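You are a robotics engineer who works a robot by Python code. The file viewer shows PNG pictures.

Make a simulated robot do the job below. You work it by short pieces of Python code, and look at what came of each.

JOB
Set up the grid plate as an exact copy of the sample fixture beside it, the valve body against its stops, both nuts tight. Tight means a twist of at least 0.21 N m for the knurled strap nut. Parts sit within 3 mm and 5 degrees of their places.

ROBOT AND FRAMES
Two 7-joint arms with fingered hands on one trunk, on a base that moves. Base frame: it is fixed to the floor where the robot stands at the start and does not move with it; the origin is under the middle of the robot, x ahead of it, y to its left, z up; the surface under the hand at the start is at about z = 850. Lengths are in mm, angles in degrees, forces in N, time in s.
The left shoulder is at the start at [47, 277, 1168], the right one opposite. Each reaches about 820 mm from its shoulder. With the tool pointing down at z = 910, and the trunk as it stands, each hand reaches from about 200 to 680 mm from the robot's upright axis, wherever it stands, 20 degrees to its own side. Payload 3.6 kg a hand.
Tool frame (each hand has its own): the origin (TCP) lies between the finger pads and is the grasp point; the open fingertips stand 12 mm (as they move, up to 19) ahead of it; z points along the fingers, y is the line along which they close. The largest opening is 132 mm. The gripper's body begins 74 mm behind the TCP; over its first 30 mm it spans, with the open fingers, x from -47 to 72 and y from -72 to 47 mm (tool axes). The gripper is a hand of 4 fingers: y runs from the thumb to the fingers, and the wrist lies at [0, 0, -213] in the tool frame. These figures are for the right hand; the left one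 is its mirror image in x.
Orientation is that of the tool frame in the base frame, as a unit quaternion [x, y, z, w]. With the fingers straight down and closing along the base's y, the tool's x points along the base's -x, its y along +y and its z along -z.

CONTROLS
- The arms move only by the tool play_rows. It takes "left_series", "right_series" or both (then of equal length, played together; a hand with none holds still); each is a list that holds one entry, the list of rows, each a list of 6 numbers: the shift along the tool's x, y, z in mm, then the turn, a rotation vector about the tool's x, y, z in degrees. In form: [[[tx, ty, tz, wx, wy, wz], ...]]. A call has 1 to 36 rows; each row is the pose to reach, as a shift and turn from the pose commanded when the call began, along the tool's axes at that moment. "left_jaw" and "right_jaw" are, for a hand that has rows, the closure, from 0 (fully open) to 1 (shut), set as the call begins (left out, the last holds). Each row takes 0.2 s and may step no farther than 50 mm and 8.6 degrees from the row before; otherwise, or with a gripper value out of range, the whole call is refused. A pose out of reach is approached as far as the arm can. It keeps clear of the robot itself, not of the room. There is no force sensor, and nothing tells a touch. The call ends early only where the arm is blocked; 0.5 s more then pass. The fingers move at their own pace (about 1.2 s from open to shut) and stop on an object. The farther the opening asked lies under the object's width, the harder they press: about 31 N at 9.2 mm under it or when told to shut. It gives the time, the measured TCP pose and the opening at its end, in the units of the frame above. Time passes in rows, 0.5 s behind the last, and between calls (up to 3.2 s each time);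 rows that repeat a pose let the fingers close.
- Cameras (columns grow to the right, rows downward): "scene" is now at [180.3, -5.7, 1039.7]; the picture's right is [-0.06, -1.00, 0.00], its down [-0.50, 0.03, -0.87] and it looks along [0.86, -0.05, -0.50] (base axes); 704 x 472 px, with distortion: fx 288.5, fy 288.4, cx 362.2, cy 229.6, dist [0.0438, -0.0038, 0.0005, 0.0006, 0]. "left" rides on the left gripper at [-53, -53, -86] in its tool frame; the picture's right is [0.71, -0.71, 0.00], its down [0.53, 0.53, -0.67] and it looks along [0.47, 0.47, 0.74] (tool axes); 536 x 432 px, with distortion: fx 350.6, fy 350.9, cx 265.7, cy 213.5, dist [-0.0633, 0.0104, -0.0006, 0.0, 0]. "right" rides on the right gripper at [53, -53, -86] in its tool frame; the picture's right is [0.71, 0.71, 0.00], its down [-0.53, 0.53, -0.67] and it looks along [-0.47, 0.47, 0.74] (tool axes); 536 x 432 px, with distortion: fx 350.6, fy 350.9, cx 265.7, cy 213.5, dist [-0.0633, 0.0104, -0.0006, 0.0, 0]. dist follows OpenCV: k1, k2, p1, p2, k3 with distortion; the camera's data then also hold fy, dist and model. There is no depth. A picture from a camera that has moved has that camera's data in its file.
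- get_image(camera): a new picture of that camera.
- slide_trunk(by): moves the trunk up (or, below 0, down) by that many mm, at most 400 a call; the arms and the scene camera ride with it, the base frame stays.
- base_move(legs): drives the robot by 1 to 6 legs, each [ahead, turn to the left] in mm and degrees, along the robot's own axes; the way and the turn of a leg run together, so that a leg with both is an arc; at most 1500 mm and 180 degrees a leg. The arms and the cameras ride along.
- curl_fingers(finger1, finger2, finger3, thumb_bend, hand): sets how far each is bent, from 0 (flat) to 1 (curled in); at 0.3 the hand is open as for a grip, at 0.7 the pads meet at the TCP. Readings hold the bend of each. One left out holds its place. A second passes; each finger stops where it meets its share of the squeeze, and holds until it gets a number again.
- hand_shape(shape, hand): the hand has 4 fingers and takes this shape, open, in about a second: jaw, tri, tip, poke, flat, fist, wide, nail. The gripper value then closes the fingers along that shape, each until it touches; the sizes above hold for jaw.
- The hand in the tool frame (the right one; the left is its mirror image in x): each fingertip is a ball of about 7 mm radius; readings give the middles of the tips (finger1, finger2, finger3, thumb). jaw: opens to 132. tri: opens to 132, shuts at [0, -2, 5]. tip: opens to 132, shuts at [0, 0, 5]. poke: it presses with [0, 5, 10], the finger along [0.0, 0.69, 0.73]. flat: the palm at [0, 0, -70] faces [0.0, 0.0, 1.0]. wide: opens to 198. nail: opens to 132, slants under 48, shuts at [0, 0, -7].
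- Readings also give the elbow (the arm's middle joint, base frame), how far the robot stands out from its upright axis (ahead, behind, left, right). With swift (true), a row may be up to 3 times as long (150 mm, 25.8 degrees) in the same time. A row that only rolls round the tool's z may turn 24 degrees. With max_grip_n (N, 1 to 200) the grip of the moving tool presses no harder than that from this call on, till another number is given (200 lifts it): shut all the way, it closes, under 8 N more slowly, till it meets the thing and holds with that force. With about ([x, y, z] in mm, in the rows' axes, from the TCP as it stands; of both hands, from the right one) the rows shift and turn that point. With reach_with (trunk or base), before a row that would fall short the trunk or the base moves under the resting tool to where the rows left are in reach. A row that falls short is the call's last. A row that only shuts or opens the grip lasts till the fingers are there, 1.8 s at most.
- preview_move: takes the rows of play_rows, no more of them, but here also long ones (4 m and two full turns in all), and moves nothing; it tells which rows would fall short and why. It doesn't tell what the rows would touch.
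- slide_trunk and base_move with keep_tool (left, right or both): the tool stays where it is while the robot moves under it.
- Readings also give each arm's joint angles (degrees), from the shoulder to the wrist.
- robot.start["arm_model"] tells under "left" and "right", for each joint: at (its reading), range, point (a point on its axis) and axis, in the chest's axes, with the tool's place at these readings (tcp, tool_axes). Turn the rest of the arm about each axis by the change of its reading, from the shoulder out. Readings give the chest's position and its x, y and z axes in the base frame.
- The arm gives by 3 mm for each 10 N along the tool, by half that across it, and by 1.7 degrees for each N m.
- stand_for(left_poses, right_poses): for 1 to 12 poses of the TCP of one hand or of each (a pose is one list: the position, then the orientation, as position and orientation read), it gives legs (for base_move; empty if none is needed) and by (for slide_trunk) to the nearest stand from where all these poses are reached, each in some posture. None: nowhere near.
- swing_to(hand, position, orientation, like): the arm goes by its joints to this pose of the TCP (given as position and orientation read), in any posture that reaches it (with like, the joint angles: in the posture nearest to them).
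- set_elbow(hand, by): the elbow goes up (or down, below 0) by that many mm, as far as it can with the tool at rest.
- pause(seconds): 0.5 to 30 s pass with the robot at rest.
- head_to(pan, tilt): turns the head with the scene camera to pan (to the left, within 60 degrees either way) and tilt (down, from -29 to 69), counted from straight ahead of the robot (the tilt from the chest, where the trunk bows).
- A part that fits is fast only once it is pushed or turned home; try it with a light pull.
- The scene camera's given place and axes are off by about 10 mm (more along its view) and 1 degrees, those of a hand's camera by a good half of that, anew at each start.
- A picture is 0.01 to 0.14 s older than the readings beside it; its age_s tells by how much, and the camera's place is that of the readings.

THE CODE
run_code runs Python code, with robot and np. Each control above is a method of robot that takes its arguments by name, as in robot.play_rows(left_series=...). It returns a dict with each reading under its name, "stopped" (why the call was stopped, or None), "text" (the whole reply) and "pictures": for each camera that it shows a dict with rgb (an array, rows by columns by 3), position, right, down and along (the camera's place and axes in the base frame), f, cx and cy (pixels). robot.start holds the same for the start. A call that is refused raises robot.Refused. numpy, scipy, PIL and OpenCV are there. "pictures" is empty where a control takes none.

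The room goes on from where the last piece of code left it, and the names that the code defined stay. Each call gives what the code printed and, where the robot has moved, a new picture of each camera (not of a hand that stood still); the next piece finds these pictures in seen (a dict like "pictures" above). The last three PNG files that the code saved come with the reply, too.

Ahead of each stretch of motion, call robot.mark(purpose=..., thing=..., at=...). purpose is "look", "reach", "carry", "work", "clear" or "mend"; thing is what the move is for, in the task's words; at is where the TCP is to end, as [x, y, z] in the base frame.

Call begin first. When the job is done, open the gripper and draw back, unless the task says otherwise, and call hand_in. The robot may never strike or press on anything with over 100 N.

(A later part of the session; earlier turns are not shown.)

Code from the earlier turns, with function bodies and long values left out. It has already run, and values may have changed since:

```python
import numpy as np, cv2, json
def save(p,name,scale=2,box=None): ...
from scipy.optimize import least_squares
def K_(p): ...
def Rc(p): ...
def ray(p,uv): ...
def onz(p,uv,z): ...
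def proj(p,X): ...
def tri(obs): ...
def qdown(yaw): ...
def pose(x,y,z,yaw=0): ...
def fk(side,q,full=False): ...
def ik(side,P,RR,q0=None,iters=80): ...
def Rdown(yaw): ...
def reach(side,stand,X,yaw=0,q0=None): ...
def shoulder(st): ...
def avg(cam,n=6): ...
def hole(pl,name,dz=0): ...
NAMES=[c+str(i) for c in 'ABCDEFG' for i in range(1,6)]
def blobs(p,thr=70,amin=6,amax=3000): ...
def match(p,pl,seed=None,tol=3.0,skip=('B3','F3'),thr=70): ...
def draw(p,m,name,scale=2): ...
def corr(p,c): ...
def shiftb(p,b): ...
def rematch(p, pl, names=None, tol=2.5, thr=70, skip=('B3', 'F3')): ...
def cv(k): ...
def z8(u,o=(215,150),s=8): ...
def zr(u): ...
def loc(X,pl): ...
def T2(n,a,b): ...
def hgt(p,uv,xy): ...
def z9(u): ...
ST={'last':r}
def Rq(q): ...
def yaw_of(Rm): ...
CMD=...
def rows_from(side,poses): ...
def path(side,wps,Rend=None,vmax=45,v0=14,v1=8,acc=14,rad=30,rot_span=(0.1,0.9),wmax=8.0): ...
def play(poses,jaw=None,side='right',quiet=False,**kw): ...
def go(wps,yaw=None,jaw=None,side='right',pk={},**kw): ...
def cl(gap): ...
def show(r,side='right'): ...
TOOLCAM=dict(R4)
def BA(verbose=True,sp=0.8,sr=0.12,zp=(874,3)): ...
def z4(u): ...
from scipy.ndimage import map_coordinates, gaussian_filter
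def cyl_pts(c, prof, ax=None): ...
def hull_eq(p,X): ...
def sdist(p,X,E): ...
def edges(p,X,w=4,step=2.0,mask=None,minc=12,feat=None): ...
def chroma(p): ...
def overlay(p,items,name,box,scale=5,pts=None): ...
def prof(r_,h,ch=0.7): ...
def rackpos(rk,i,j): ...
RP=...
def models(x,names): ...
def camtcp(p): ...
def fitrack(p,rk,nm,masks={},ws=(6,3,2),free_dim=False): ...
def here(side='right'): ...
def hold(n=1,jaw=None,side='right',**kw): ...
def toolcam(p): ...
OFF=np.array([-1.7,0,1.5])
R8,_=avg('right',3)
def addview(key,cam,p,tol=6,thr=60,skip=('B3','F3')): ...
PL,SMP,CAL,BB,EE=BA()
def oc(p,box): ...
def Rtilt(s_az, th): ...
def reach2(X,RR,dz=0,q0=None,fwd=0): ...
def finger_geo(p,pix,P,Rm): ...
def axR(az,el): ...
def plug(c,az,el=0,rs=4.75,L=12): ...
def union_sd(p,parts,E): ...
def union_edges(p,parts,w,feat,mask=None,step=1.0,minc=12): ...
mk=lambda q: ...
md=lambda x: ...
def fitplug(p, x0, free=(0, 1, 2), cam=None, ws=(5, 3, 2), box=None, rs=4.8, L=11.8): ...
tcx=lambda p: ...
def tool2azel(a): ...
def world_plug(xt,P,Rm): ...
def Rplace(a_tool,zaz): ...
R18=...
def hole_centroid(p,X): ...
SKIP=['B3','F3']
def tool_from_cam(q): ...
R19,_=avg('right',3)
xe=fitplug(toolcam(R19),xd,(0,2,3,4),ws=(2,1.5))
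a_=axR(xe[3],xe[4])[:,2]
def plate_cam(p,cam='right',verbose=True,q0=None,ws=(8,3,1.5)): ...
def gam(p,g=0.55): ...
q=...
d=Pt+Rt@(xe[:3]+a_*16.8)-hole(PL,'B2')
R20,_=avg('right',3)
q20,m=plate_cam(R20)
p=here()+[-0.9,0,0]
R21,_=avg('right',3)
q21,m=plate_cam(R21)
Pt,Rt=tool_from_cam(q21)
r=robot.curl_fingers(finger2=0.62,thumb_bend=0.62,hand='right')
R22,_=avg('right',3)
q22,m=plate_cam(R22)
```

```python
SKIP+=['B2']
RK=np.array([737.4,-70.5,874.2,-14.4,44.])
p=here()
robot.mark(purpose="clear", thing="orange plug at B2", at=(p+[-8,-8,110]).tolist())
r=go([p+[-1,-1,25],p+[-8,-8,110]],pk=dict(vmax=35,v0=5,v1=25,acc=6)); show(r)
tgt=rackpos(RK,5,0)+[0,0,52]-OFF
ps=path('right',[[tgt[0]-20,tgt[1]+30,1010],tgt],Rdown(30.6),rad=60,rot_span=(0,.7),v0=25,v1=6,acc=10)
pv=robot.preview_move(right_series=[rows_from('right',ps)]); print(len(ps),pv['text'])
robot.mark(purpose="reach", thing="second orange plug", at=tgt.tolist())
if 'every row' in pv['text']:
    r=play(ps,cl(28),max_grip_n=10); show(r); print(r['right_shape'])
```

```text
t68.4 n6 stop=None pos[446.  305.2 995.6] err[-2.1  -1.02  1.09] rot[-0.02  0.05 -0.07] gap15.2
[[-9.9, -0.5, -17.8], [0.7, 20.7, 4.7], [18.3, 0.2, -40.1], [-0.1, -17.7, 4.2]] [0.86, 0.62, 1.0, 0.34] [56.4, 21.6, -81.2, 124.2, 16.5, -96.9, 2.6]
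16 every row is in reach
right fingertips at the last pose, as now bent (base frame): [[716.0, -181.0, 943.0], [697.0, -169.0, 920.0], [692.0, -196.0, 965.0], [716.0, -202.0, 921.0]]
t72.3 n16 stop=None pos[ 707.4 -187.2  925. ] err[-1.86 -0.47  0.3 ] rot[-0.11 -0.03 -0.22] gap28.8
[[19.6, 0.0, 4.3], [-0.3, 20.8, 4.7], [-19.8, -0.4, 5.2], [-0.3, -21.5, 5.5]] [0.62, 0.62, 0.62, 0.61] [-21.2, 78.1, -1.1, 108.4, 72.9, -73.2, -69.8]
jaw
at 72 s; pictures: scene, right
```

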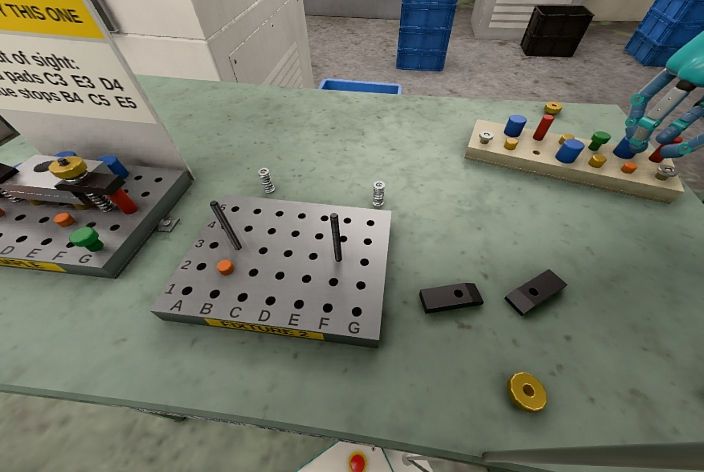

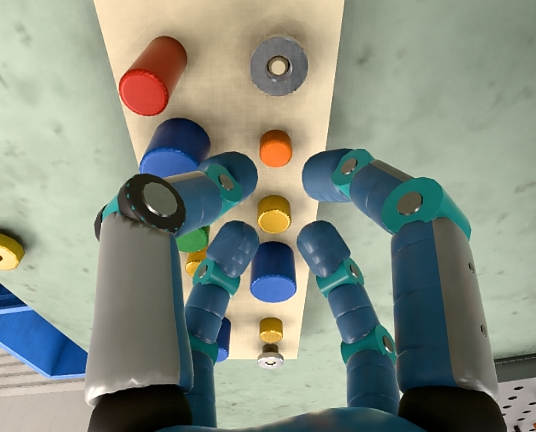

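```python
print(r['right_elbow'])
def finger_mask(r,grow=3):
    tc=corr(TOOLCAM,CAL['right']); m=np.zeros((432,536),np.uint8)
    for t in np.array(r['right_fingertips']):
        rho=np.hypot(*t[:2]); e=np.r_[t[:2]/rho,0]; z=np.array([0,0,1.])
        J=[(e*35+z*-76,10),(e*(41+0.33*(rho-7))+z*-32,9.5),(e*(rho+12.5-0.08*(rho-7))+z*-10,8.8),(t,7.6)]
        for (a,ra),(b,rb) in zip(J[:-1],J[1:]):
            for s in np.linspace(0,1,14):
                X=a+(b-a)*s; Xc=(X-tc['position'])@Rc(tc)
                if Xc[2]<22: continue
                uv=proj(tc,X); rr=(ra+(rb-ra)*s)*350.6/Xc[2]*np.linalg.norm(Xc)/Xc[2]
                if np.abs(uv).max()<3000: cv2.circle(m,(int(uv[0]),int(uv[1])),int(rr+grow),1,-1)
    m[400:]=1
    return m
DIM={'or':(7.4,9.7),'go':(8.9,11.2),'bl':(13.4,25.1),'re':(7.6,37)}
INRACK=['gold1','blue2','gold2','or2','blue1','red1','gold3','blue3','red2']
def measure_rack(p,r,name,show_=True,use=None):
    q=corr(p,CAL['right']); fm=finger_mask(r); ft=chroma(p)
    nm=[n for n in (use or INRACK) if np.linalg.norm(rackpos(RK,*RP[n])-rackpos(RK,*RP[name]))<100]
    def mod(x): return {n:cyl_pts(rackpos(np.r_[x[:4],RK[4]],*RP[n]),prof(*DIM[n[:2]]))[::2] for n in nm}
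    inside=lambda u:2<u[0]<533 and 2<u[1]<429 and not fm[int(u[1]),int(u[0])]
    nm=[n for n in nm if (lambda u:-20<u[0]<550 and -20<u[1]<440)(proj(q,rackpos(RK,*RP[n])))]
    x=RK[:4].copy()
    for w in (7,3,2):
        ms=mod(x); eq={n:hull_eq(q,X)[1] for n,X in ms.items()}; Es={}
        for n,X in ms.items():
            mk=lambda u:inside(u) and all((e[:,:2]@u+e[:,2]).max()>w for k,e in eq.items() if k!=n)
            Es[n]=edges(q,X,w,feat=ft,mask=mk)
        s=least_squares(lambda x:np.r_[np.concatenate([sdist(q,X,Es[n]) for n,X in mod(x).items()]),(x[:4]-RK[:4])/[5,5,3,1]],x,loss='soft_l1',f_scale=0.3); x=s.x
    rk=np.r_[x,RK[4]]; X=rackpos(rk,*RP[name])
    if name in Es and len(Es[name])>25:
        s2=least_squares(lambda v:sdist(q,cyl_pts(X+[v[0],v[1],0],prof(*DIM[name[:2]]))[::2],Es[name]),[0,0.],loss='soft_l1',f_scale=.3); own=s2.x; X=X+[own[0],own[1],0]
    else: own=None
    Pc,Rt=camtcp(p)
    print('rack',x,'med',np.median(np.abs(s.fun)).round(2),{n:len(e) for n,e in Es.items()},'own',own,'rel',X-Pc,'cam-cmd',Pc-here())
    if show_: overlay(q,list(mod(x).values()),'a.png',(80,0,460,330),3,np.concatenate(list(Es.values())))
    return X-Pc,rk
R23,_=avg('right',2); d,rk=measure_rack(R23,r,'or2')
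im=R23['rgb'].copy(); im[finger_mask(r)>0]//=2; save(im,'b.png',1.5)
```

```text
[513.1, -380.8, 1230.8]
rack [737.73 -69.8  873.69 -14.51] med 0.31 {'blue2': 71, 'gold2': 52, 'or2': 58, 'gold3': 2, 'blue3': 60, 'red2': 109} own [ 0.03 -0.12] rel [  0.22  -0.48 -52.12] cam-cmd [-1.78  1.13  1.11]
at 72 s; pictures: a.png, b.png
```

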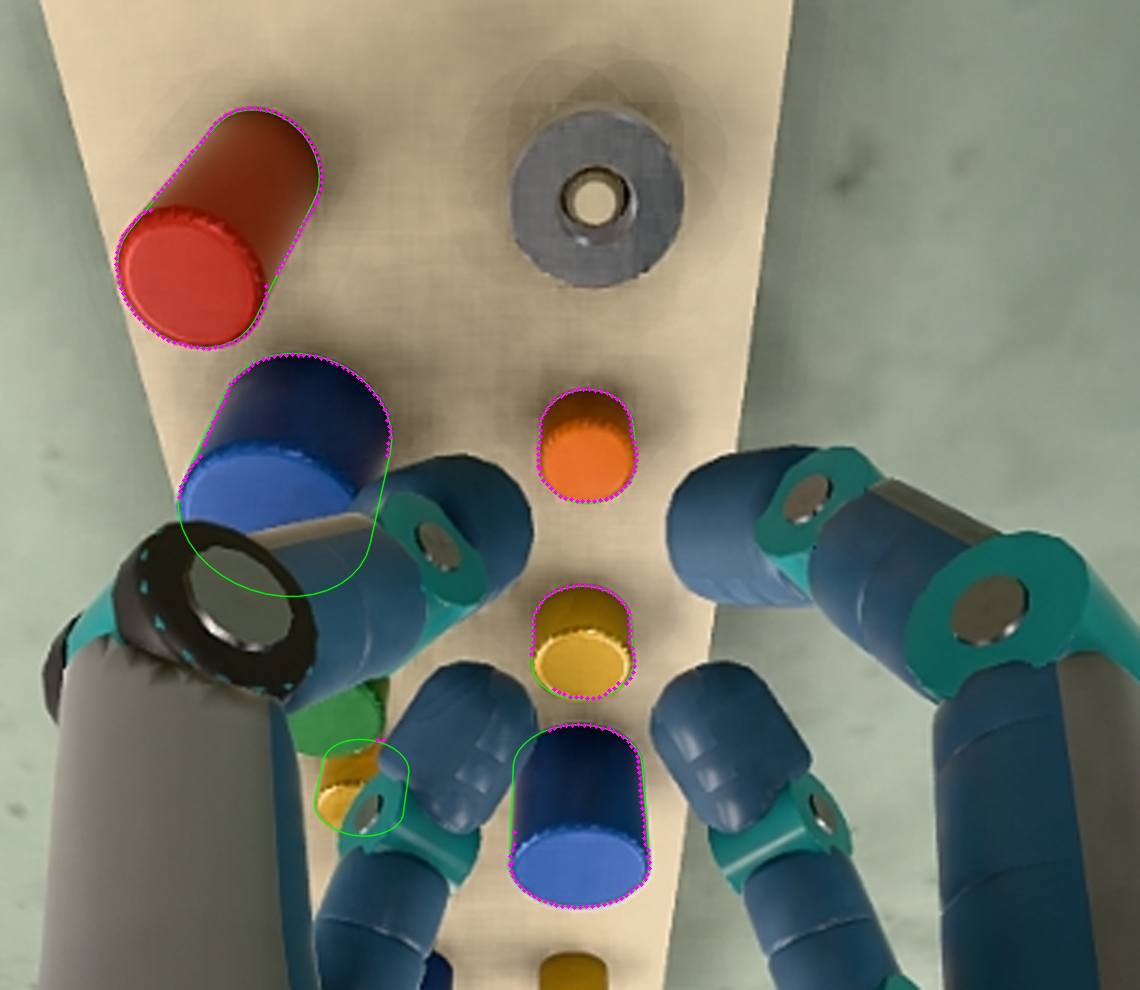

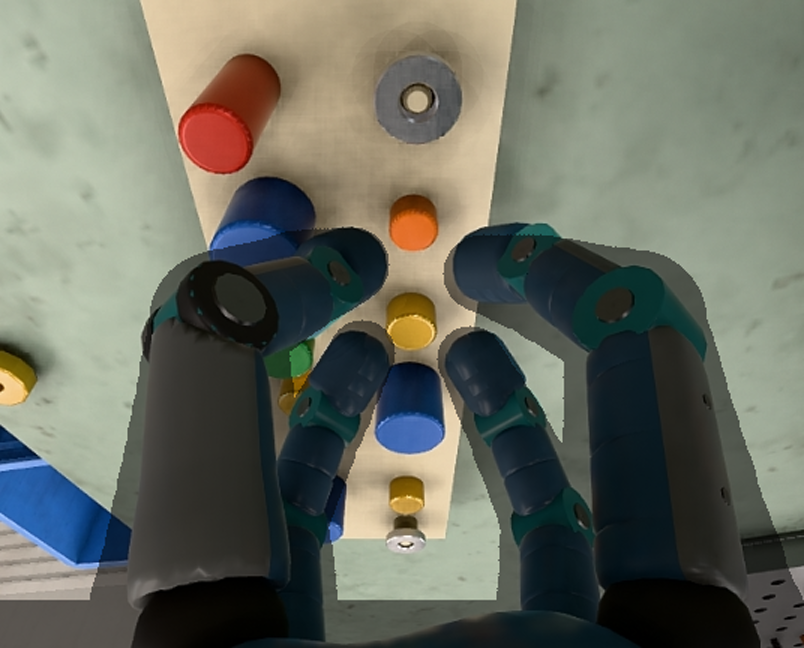

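```python
tgt=here()+d+[0,0,12.4]
robot.mark(purpose="reach", thing="second orange plug", at=tgt.tolist())
r=go([tgt+[0,0,20],tgt],pk=dict(vmax=20,v0=10,v1=3,acc=4))
R24,_=avg('right',2); d2,rk=measure_rack(R24,r,'or2')
if np.hypot(*d2[:2])<1.5 and -13.5<d2[2]:
    r=hold(1,cl(11.5),max_grip_n=8); show(r)
    R25,_=avg('right',2)
    robot.mark(purpose="carry", thing="second orange plug", at=(tgt+[0,0,24]).tolist())
    r=go([tgt+[0,0,24]],pk=dict(vmax=9,v0=4,v1=8,acc=3)); show(r)
    R26,_=avg('right',2)
    save(np.concatenate([R25['rgb'][150:250,230:330],R26['rgb'][150:250,230:330]],1),'b.png',7)
```

```text
t73.6 n5 stop=None pos[ 708.  -187.1  886.7] err[-1.48  0.11  1.72] rot[-0.22 -0.06 -0.22] gap28.8
rack [737.01 -72.77 873.69 -14.59] med 0.39 {'blue2': 105, 'gold2': 65, 'or2': 69, 'gold3': 0, 'blue3': 0, 'red2': 141} own [ 0.11 -0.15] rel [ -0.02  -0.06 -12.4 ] cam-cmd [-2.56 -1.78  1.12]
t74.7 n1 stop=None pos[ 707.9 -187.1  886.8] err[-1.58  0.11  1.82] rot[-0.22 -0.06 -0.22] gap15.4
[[12.3, -0.1, 4.2], [-0.5, 10.7, 4.3], [-12.3, -0.7, 4.0], [-0.2, -13.4, 4.2]] [0.67, 0.68, 0.68, 0.65] [-17.6, 73.7, -7.1, 104.3, 68.3, -71.0, -71.2]
t76.0 n4 stop=None pos[ 706.5 -187.8  910.3] err[-2.98 -0.59  1.32] rot[-0.19 -0.17 -0.22] gap15.5
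[[12.3, -0.1, 4.2], [-0.5, 10.7, 4.3], [-11.6, -0.5, 4.2], [-0.2, -13.4, 4.2]] [0.67, 0.68, 0.68, 0.65] [-19.8, 76.6, -3.7, 107.0, 71.0, -72.0, -70.2]
at 76 s; pictures: scene, right, a.png, b.png
```

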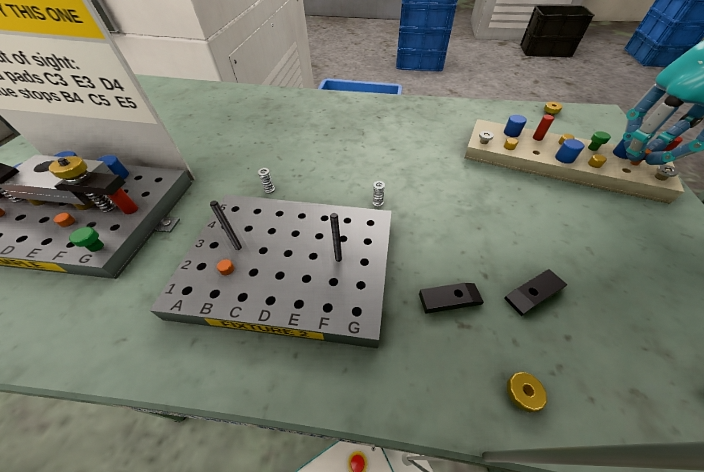

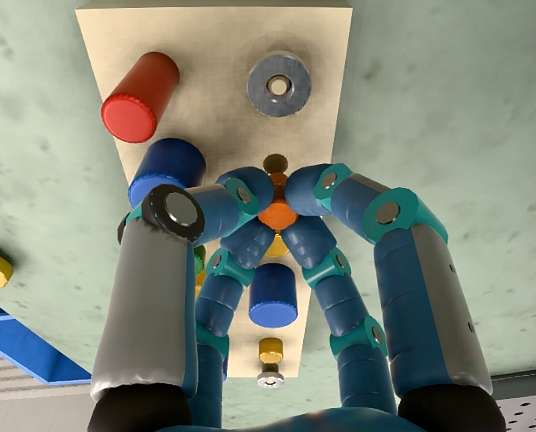

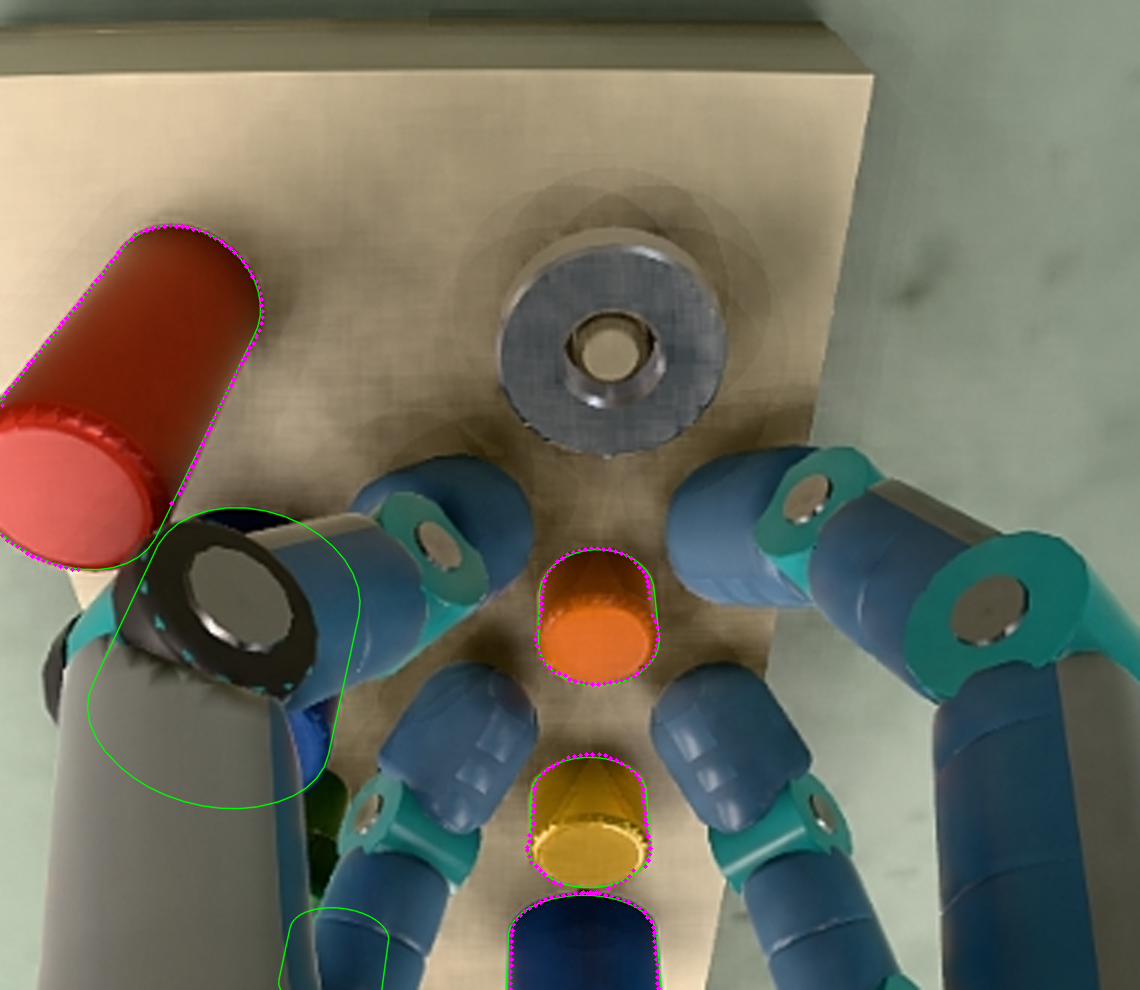

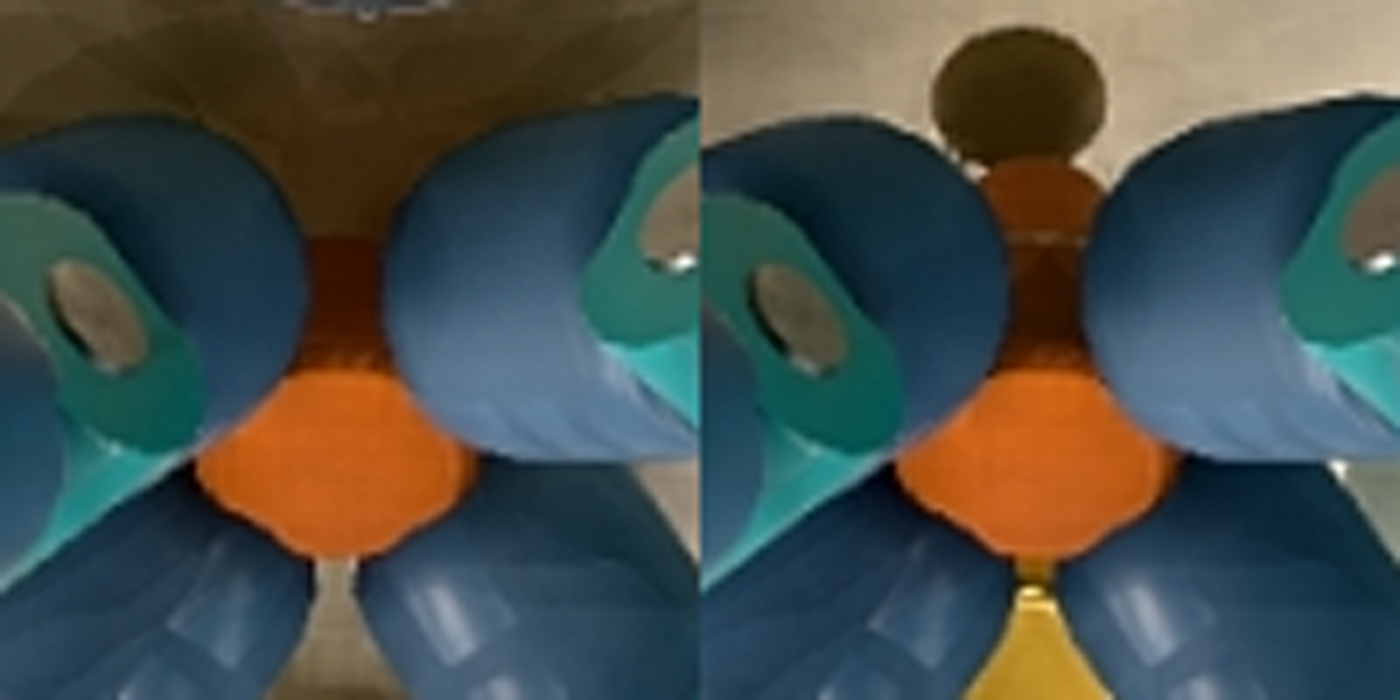

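```python
INRACK.remove('or2')
OFP=np.array([-1.0,0.6,0.9])
def carry_to(name,tipz,yaw,gap=4,zc=1003,tipxy=(0,0)):
    Rf=Rdown(yaw); tgt=hole(PL,name,gap)-Rf@np.r_[tipxy,tipz]-OFP; p=here()
    u=(tgt-p)*[1,1,0]; u/=np.linalg.norm(u)
    ps=path('right',[[p[0],p[1],zc-25],np.r_[tgt[:2]-u*110,zc+4][:3],[tgt[0],tgt[1],zc+4],tgt],Rf,rad=[35,60,32],rot_span=(.15,.75),v0=10,v1=4,acc=8)
    pv=robot.preview_move(right_series=[rows_from('right',ps)])
    if 'every row' not in pv['text']: print(pv['text']); return None
    return play(ps)
def at_plate(name,tip_t,img='a.png',extra=None):
    p,_=avg('right',2); q,m=plate_cam(p); Pt,Rt=tool_from_cam(q); d=Pt+Rt@np.array(tip_t)-hole(PL,name)
    print('tip-hole',d,'tool-cmd',Pt-here(),'tilt',np.degrees(Rt[:2,2]))
    items=[cyl_pts(hole(PL,name),[(5,0)]),cyl_pts(Pt+Rt@np.array(tip_t),[(4.1,0),(4.8,.7),(4.8,12)])]+(extra(Pt,Rt) if extra else [])
    if img: overlay(gam(q,.7),items,img,(228,135,328,245),9)
    return d,p,q
robot.mark(purpose="carry", thing="orange plug to E2", at=hole(PL,'E2',12).tolist())
r=carry_to('E2',24.2,PL[3]); show(r)
d,p27,q27=at_plate('E2',[-.2,.2,24.2])
```

```text
Traceback (most recent call last):
  File "code53", line 18, in <module>
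    r=carry_to('E2',24.2,PL[3]); show(r)
  File "code53", line 7, in carry_to
    ps=path('right',[[p[0],p[1],zc-25],np.r_[tgt[:2]-u*110,zc+4][:3],[tgt[0],tgt[1],zc+4],tgt],Rf,rad=[35,60,32],rot_span=(.15,.75),v0=10,v1=4,acc=8)
                                             ~~~~~~~^~~~~~
ValueError: operands could not be broadcast together with shapes (2,) (3,)
at 76 s; pictures: none, as the robot has not moved
```

```python
def carry_to(name,tipz,yaw,gap=4,zc=1003,tipxy=(0,0)):
    Rf=Rdown(yaw); tgt=hole(PL,name,gap)-Rf@np.r_[tipxy,tipz]-OFP; p=here()
    u=(tgt-p)[:2]; u/=np.linalg.norm(u)
    ps=path('right',[[p[0],p[1],zc-25],np.r_[tgt[:2]-u*110,zc+4],[tgt[0],tgt[1],zc+4],tgt],Rf,rad=[35,60,32],rot_span=(.15,.75),v0=10,v1=4,acc=8)
    pv=robot.preview_move(right_series=[rows_from('right',ps)])
    if 'every row' not in pv['text']: print(pv['text']); return None
    return play(ps)
r=carry_to('E2',24.2,PL[3]); show(r)
d,p27,q27=at_plate('E2',[-.2,.2,24.2])
```

```text
t80.2 n19 stop=None pos[459.2 228.8 901.5] err[-1.63 -0.74 -0.96] rot[-0.12  0.23 -0.04] gap11.8
[[12.0, 0.0, 5.6], [0.1, 11.4, 4.8], [-11.4, -0.7, 4.5], [-0.5, -11.6, 3.8]] [0.67, 0.67, 0.67, 0.66] [51.4, 27.2, -74.4, 108.5, 55.7, -90.0, 35.0]
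21 holes med 0.13 cam corr [-0.1  -0.11 -0.47 -0.02  0.04 -0.03] bias 0.13
tip-hole [-0.44  0.27  2.63] tool-cmd [-1.56  0.68 -0.47] tilt [-0.18 -0.04]
at 80 s; pictures: scene, right, a.png
```

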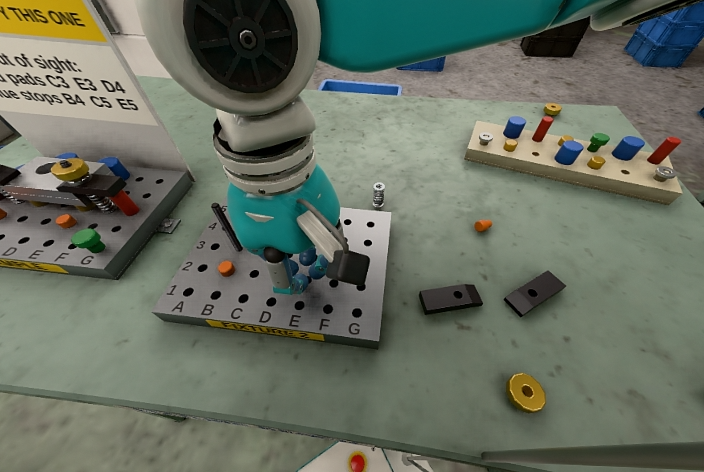

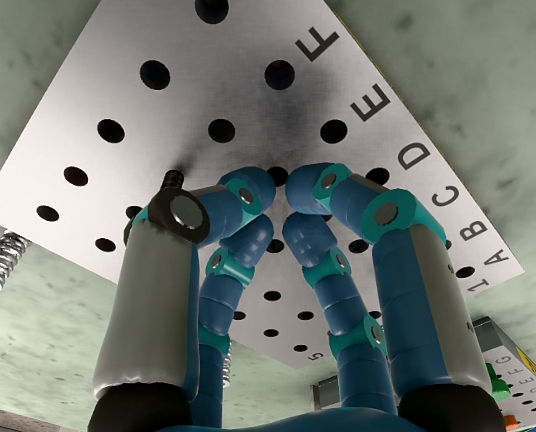

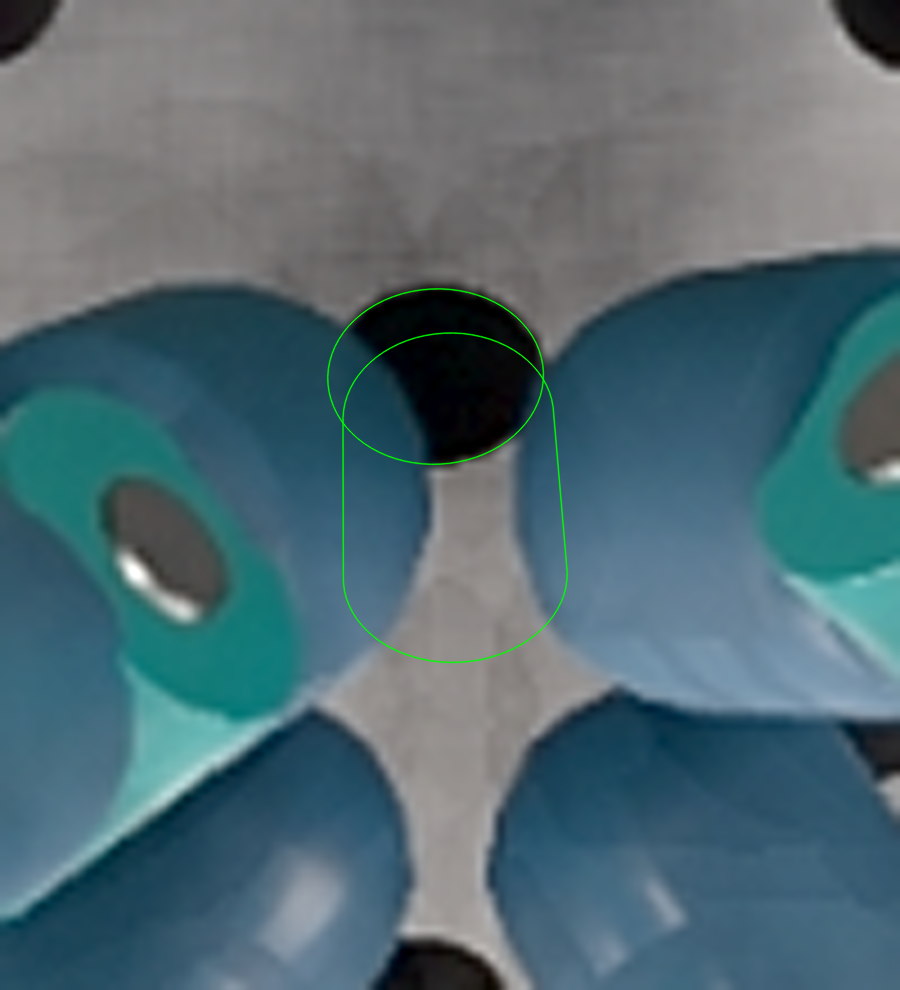

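```python
S28,_=avg('scene',4); q28,m=plate_cam(S28,'scene')
c=onz(q28,(482,226),858.5); print(c)
save(S28,'b.png',25,(465,210,500,240))
im=S28['rgb'][210:240,465:500].astype(float); w=np.clip(im[...,0]-im[...,1]-25,0,None); yy,xx=np.mgrid[210:240,465:500]
W=onz(q28,np.c_[xx[w>0],yy[w>0]],858.5); print(np.average(W,0,w[w>0]),np.linalg.eigh(np.cov(W[:,:2].T,aweights=w[w>0])))
```

```text
15 holes med 0.07 cam corr [ 0.14  0.37 -0.47  0.02  0.01 -0.03] bias -0.04
[584.2   24.11 858.5 ]
[587.49  22.59 858.5 ] EighResult(eigenvalues=array([12.93, 43.59]), eigenvectors=array([[-0.76, -0.65],
       [-0.65,  0.76]]))
at 80 s; pictures: b.png
```

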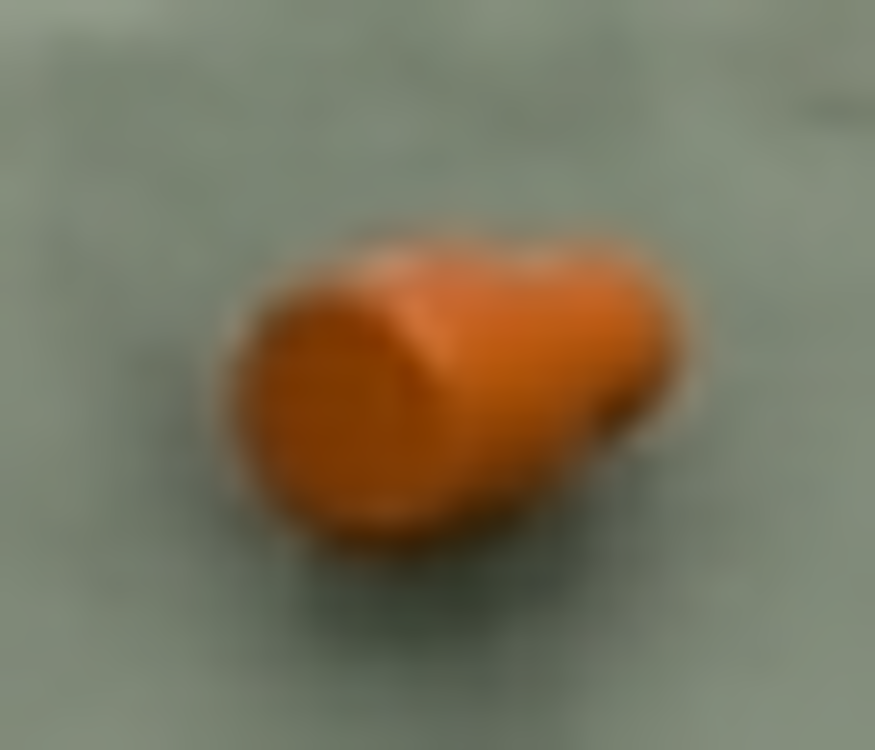

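```python
xp=fitplug(q28,[584,25,858.5,-55,0],(0,1,3),ws=(2,1.5,1.5))
q0=ST['last']['right_joint angles']
for th in (44,48):
    Ru=Rtilt(xp[3]+180,-th); Rl=Rtilt(xp[3],th)
    for nm,RR in (('camera up',Ru),('camera low',Rl)):
        print(th,nm,reach2(xp[:3]-RR[:,2]*4.8,RR,q0=q0))
for lean in (135,150,165,180,200):
    for nm,RR in (('cam low',Rtilt(lean+180,44)),('cam up',Rtilt(lean,-44))):
        print(lean,nm,reach2(hole(PL,'E2',15),RR,q0=q0))
```

```text
plug [584.4   25.41 858.5  -55.51   0.  ] med 0.21 36
44 camera up (array([  62.79,   35.87, -107.78,  105.12,   61.71,  -99.9 ,  -81.53]), np.float64(0.0766488305601211))
44 camera low (array([  49.38,   38.16,  -91.52,  105.26,   49.95, -111.99,   89.97]), np.float64(0.11155057429638258))
48 camera up (array([  62.67,   33.02, -108.7 ,  102.13,   62.93, -102.75,  -81.11]), np.float64(0.08071306625529842))
48 camera low (array([  53.1 ,   35.26,  -96.96,  102.31,   53.8 , -111.88,   93.06]), np.float64(0.2775375072434513))
135 cam low (array([  66.14,   -1.29,  -95.64,   74.21,   64.54, -112.94,   87.97]), np.float64(0.009823443769239206))
135 cam up (array([  72.34,   -2.26, -102.39,   74.19,   73.55, -106.6 ,  -89.42]), np.float64(0.002739191419348105))
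150 cam low (array([  66.28,    0.04,  -98.84,   82.79,   57.22, -112.71,   81.35]), np.float64(0.02429561051793662))
150 cam up (array([  75.16,   -2.03, -107.2 ,   82.7 ,   68.78, -103.89,  -93.89]), np.float64(0.01438306649864833))
165 cam low (array([  67.08,    1.91, -102.76,   91.49,   50.01, -111.23,   74.91]), np.float64(0.0038640225316886657))
165 cam up (array([  78.47,   -1.74, -112.22,   91.3 ,   63.28, -100.34,  -97.65]), np.float64(0.050444993855965355))
180 cam low (array([  63.34,    5.71, -103.2 ,  100.04,   36.47, -112.28,   63.71]), np.float64(0.13188856181827757))
180 cam up (array([  82.34,   -1.65, -117.69,   99.61,   56.83,  -95.93, -100.56]), np.float64(0.1973558817939029))
200 cam low (array([  57.94,   12.82, -103.77,  110.36,   17.98, -109.26,   45.35]), np.float64(0.08865363458818898))
200 cam up (array([ -0.62,   2.21, -58.36, 109.75, -42.  , -93.46, 158.26]), np.float64(0.0023889260252867423))
at 80 s; pictures: a.png
```

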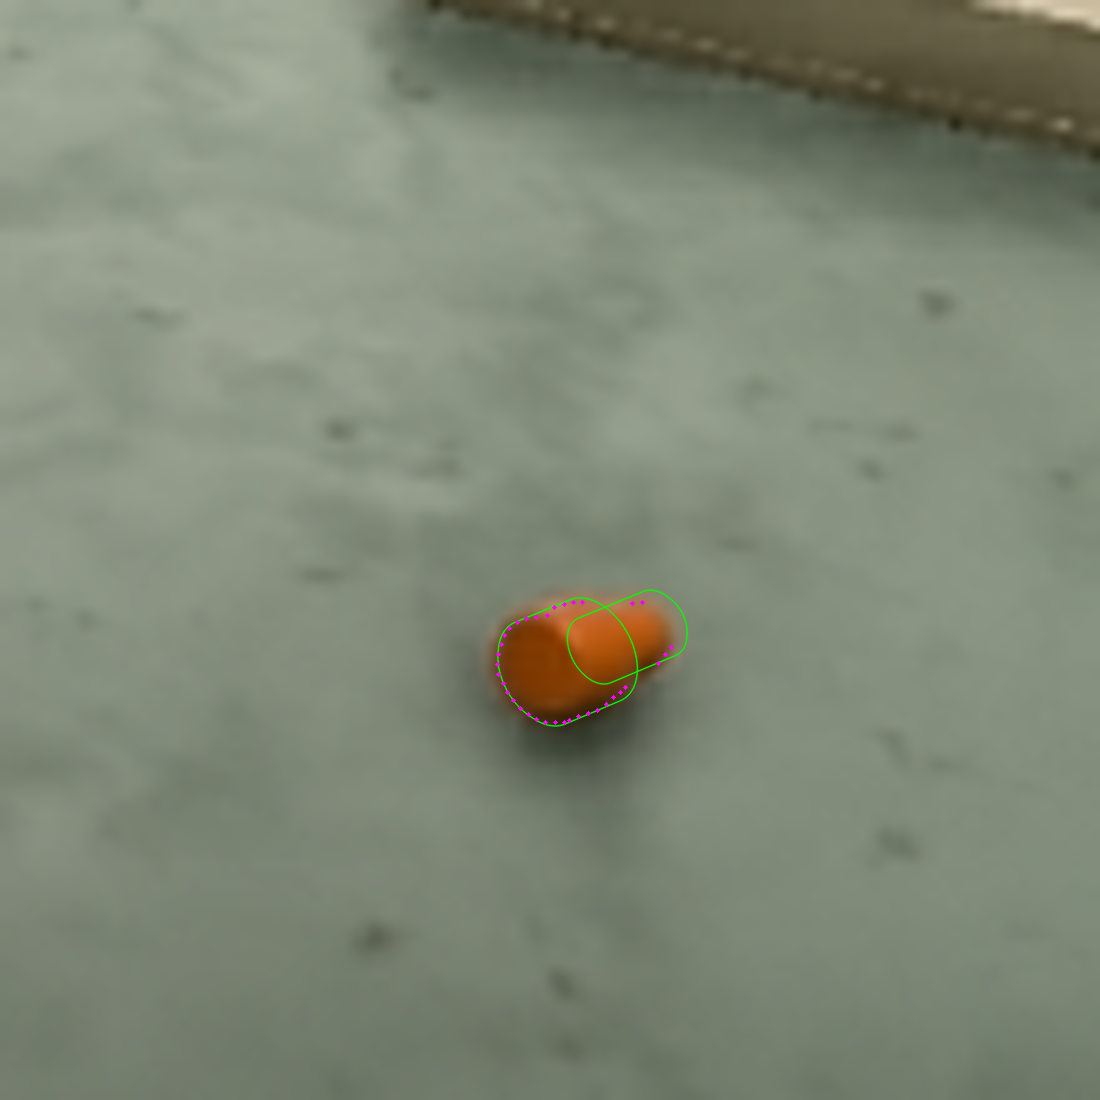

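```python
Rp=Rtilt(xp[3]+180,-46); tgt=xp[:3]+[0,0,30]-Rp[:,2]*4.8-OFF; p=here()
ps=path('right',[p+[0,0,110],[tgt[0],tgt[1]+5,1000],tgt],Rp,rad=45,rot_span=(.2,.8),v1=6,acc=10,vmax=40)
pv=robot.preview_move(right_series=[rows_from('right',ps+[(tgt-[0,0,30],Rp)])]); print(len(ps),pv['text'])
robot.mark(purpose="mend", thing="second dropped orange plug", at=tgt.tolist())
if 'every row' in pv['text']:
    r=play(ps,cl(34),max_grip_n=10); show(r)
    r=robot.curl_fingers(finger3=1.0,hand='right'); show(r)
    r=robot.curl_fingers(finger1=0.86,hand='right'); show(r); ST['last']=r
    R29,_=avg('right',3); cR29=corr(R29,CAL['right'])
    xp2=fitplug(cR29,xp,(0,1,3,4),ws=(7,5,3,2)); Pc,Rt=camtcp(R29); print(Pc-here())
```

```text
23 every row is in reach
right fingertips at the last pose, as now bent (base frame): [[589.0, 19.0, 866.0], [574.0, 19.0, 858.0], [579.0, 32.0, 849.0], [594.0, 32.0, 858.0]]
t85.1 n23 stop=None pos[582.8  27.6 891.2] err[-1.35 -0.66  0.87] rot[-0.15  0.02 -0.  ] gap35.0
[[23.1, 0.2, 4.9], [0.0, 23.2, 5.1], [-24.0, 0.5, 5.7], [-0.5, -23.8, 5.1]] [0.6, 0.6, 0.6, 0.59] [73.0, 33.5, -116.4, 108.5, 70.7, -95.3, -76.3]
[[23.1, 0.2, 4.9], [0.0, 23.2, 5.1], [-6.8, 0.1, -2.2], [-0.5, -23.8, 5.1]] [0.6, 0.6, 0.74, 0.59] [73.0, 33.6, -116.3, 108.7, 70.7, -95.3, -76.3]
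[[4.5, 0.0, -2.7], [0.0, 23.2, 5.1], [12.8, 0.1, -19.8], [-0.5, -23.8, 5.1]] [0.74, 0.6, 0.88, 0.59] [73.0, 33.6, -116.3, 108.7, 70.7, -95.3, -76.3]
plug [582.16  24.06 858.5  -55.   -15.33] med 0.13 102
[-2.5   0.69  1.88]
at 88 s; pictures: scene, right, a.png
```

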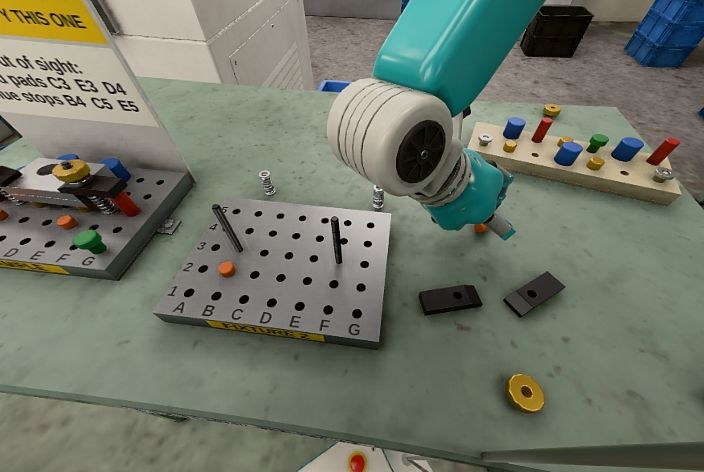

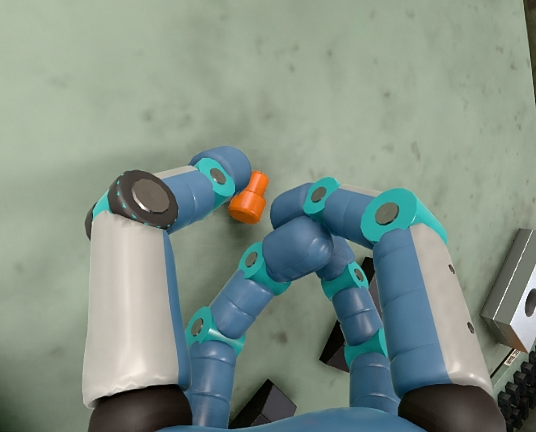

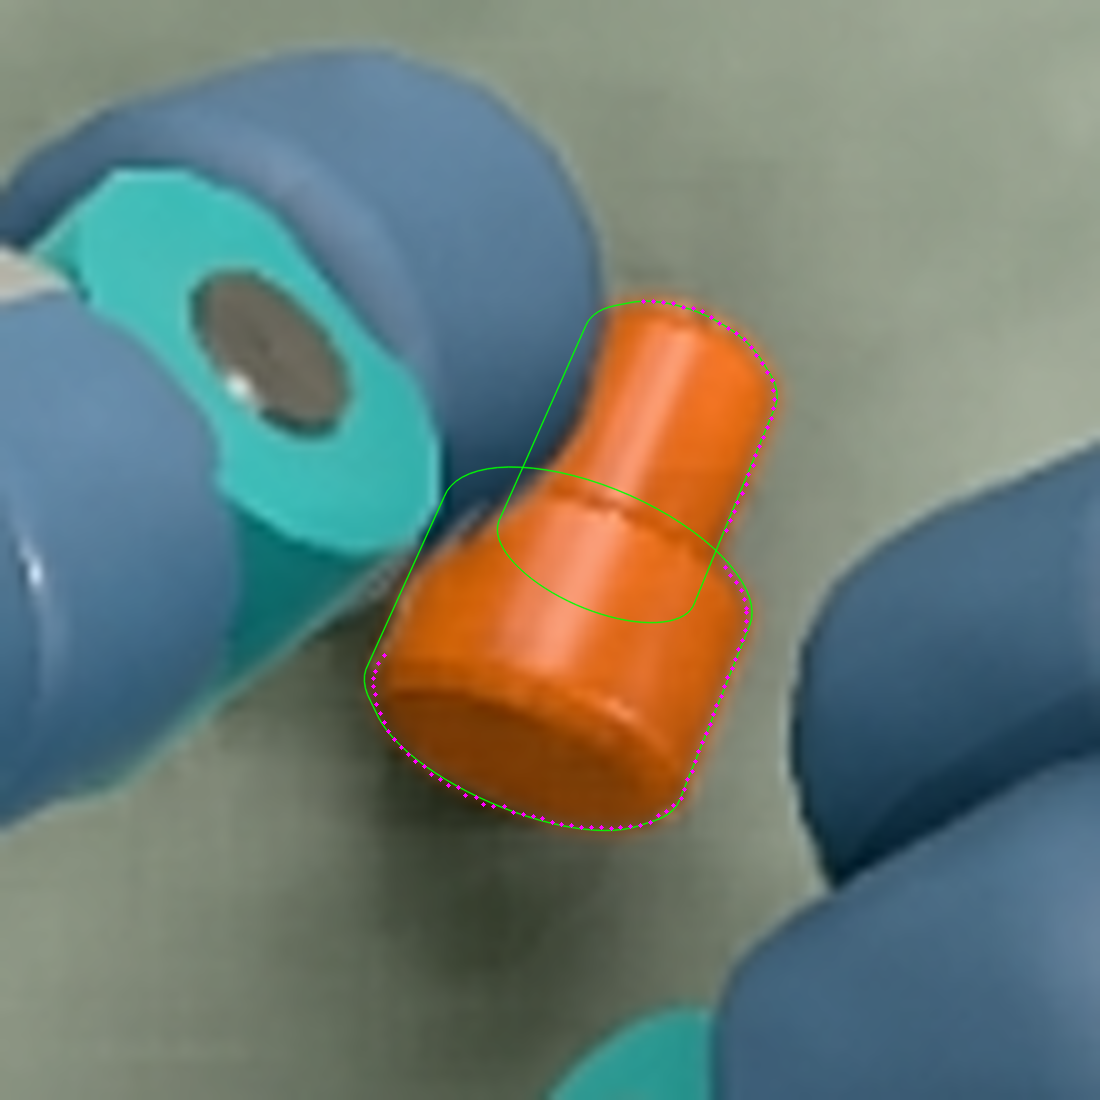

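```python
xp2=fitplug(cR29,np.r_[xp2[:2],859.4,xp2[3:]],(0,1,3,4),ws=(3,2))
Rp=Rtilt(xp2[3]+180,-46); tgt=xp2[:3]+[0,0,0.4]-Rp[:,2]*4.8-(Pc-here())
r=play(path('right',[tgt+[0,0,12],tgt],Rp,rot_span=(0,.5),vmax=10,v0=6,v1=2,acc=2),max_grip_n=8); show(r)
R30,_=avg('right',3); cR30=corr(R30,CAL['right']); Pc,Rt=camtcp(R30)
x3=fitplug(toolcam(R30),np.r_[0,0,5,0,61],(0,1,2,3,4)); x3b=fitplug(toolcam(R30),np.r_[0,0,5,0,61],(0,2,3,4))
q30=corr(R30,CAL['right']); x4=fitplug(q30,xp2,(0,1,3,4)); print(x4[:3]-(Pc+Rt[:,2]*4.8),Pc-here())
```

```text
plug [582.57  24.38 859.4  -56.45 -17.54] med 0.14 101
t89.2 n5 stop=None pos[580.8  27.2 863.8] err[-2.36  0.63  2.55] rot[-0.11  0.09 -0.02] gap14.3
[[-6.1, 0.2, -11.4], [0.0, 23.2, 5.1], [19.0, 0.1, -36.9], [-0.5, -23.8, 5.1]] [0.82, 0.6, 0.99, 0.59] [69.8, 31.4, -117.2, 103.5, 69.1, -93.4, -77.0]
plug [ 0.3  -0.39  3.86 -5.53 62.32] med 0.19 103
plug [-0.08  0.    4.55 -5.87 61.62] med 0.21 104
plug [582.    24.61 859.4  -53.68 -15.88] med 0.21 103
[-0.07  0.36  0.38] [-2.98  0.56  1.11]
at 89 s; pictures: scene, right, a.png
```

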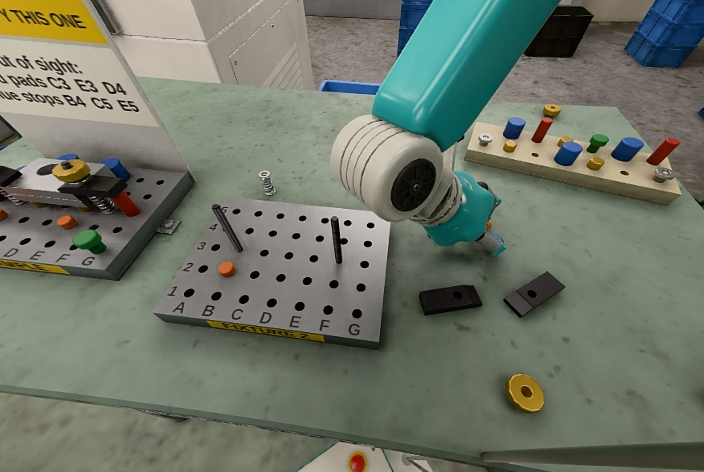

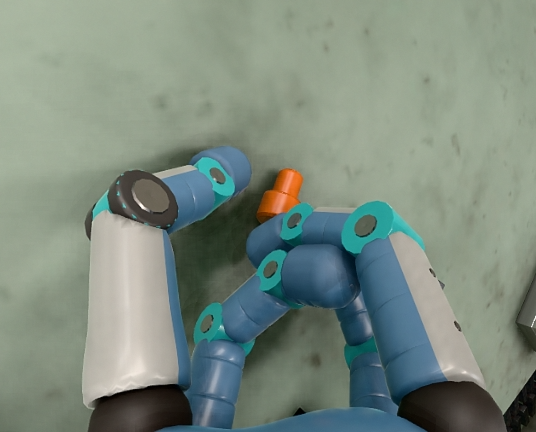

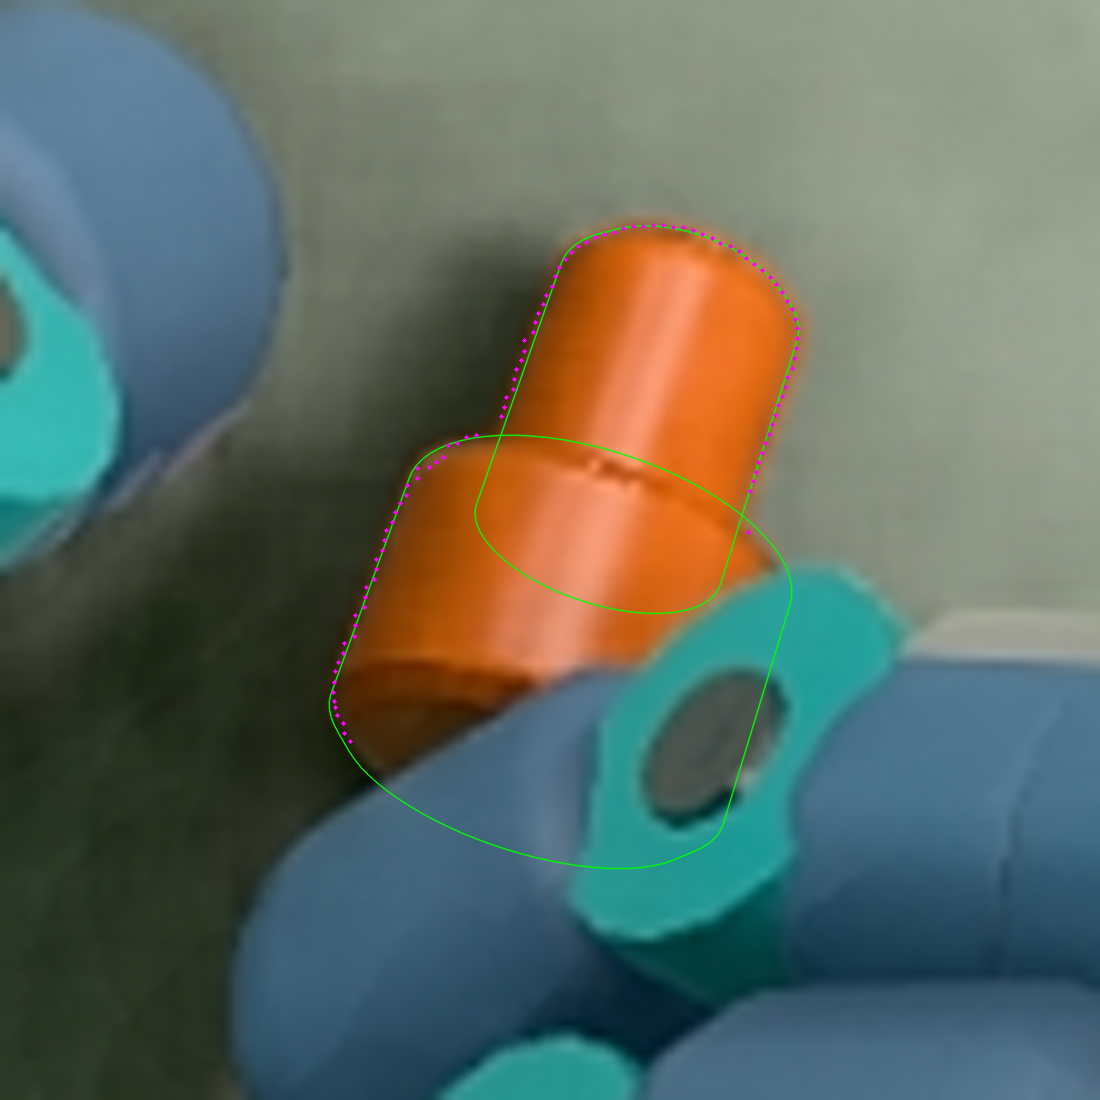

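```python
r=robot.curl_fingers(finger2=0.665,thumb_bend=0.665,hand='right'); show(r)
R31,_=avg('right',2)
ymid=lambda r:(r['right_fingertips'][1][1]+r['right_fingertips'][3][1])/2
xa=fitplug(toolcam(R31),np.r_[0,ymid(r),x3b[2:]],(0,2,3,4))
r=go([here()+[0,0,16]],pk=dict(vmax=8,v0=4,v1=5,acc=2)); show(r)
R32,_=avg('right',3); xb=fitplug(toolcam(R32),np.r_[xa[0],ymid(r),xa[2:]],(0,2,3,4)); xb2=fitplug(toolcam(R32),xb,(0,1,2,3,4))
```

```text
[[-9.9, -0.4, -13.2], [0.1, 16.4, 6.3], [16.4, 0.1, -39.0], [-0.4, -11.8, 4.8]] [0.84, 0.63, 1.0, 0.69] [69.9, 31.4, -117.2, 103.5, 69.1, -93.4, -77.0]
plug [ -1.33   2.3    5.79 -11.69  59.04] med 0.2 69
t91.8 n3 stop=None pos[581.1  27.1 878.4] err[-2.06  0.53  1.15] rot[-0.02  0.04  0.02] gap8.2
[[-9.9, -0.4, -13.2], [0.5, 12.8, 5.3], [16.4, 0.1, -39.0], [0.3, -12.4, 2.5]] [0.84, 0.66, 1.0, 0.7] [71.5, 32.8, -116.5, 106.5, 70.2, -94.6, -76.4]
plug [ -0.12   0.2    1.74 -20.7   59.75] med 0.16 65
plug [ -2.2    2.6    5.97 -20.62  57.04] med 0.16 65
at 92 s; pictures: scene, right, a.png
```

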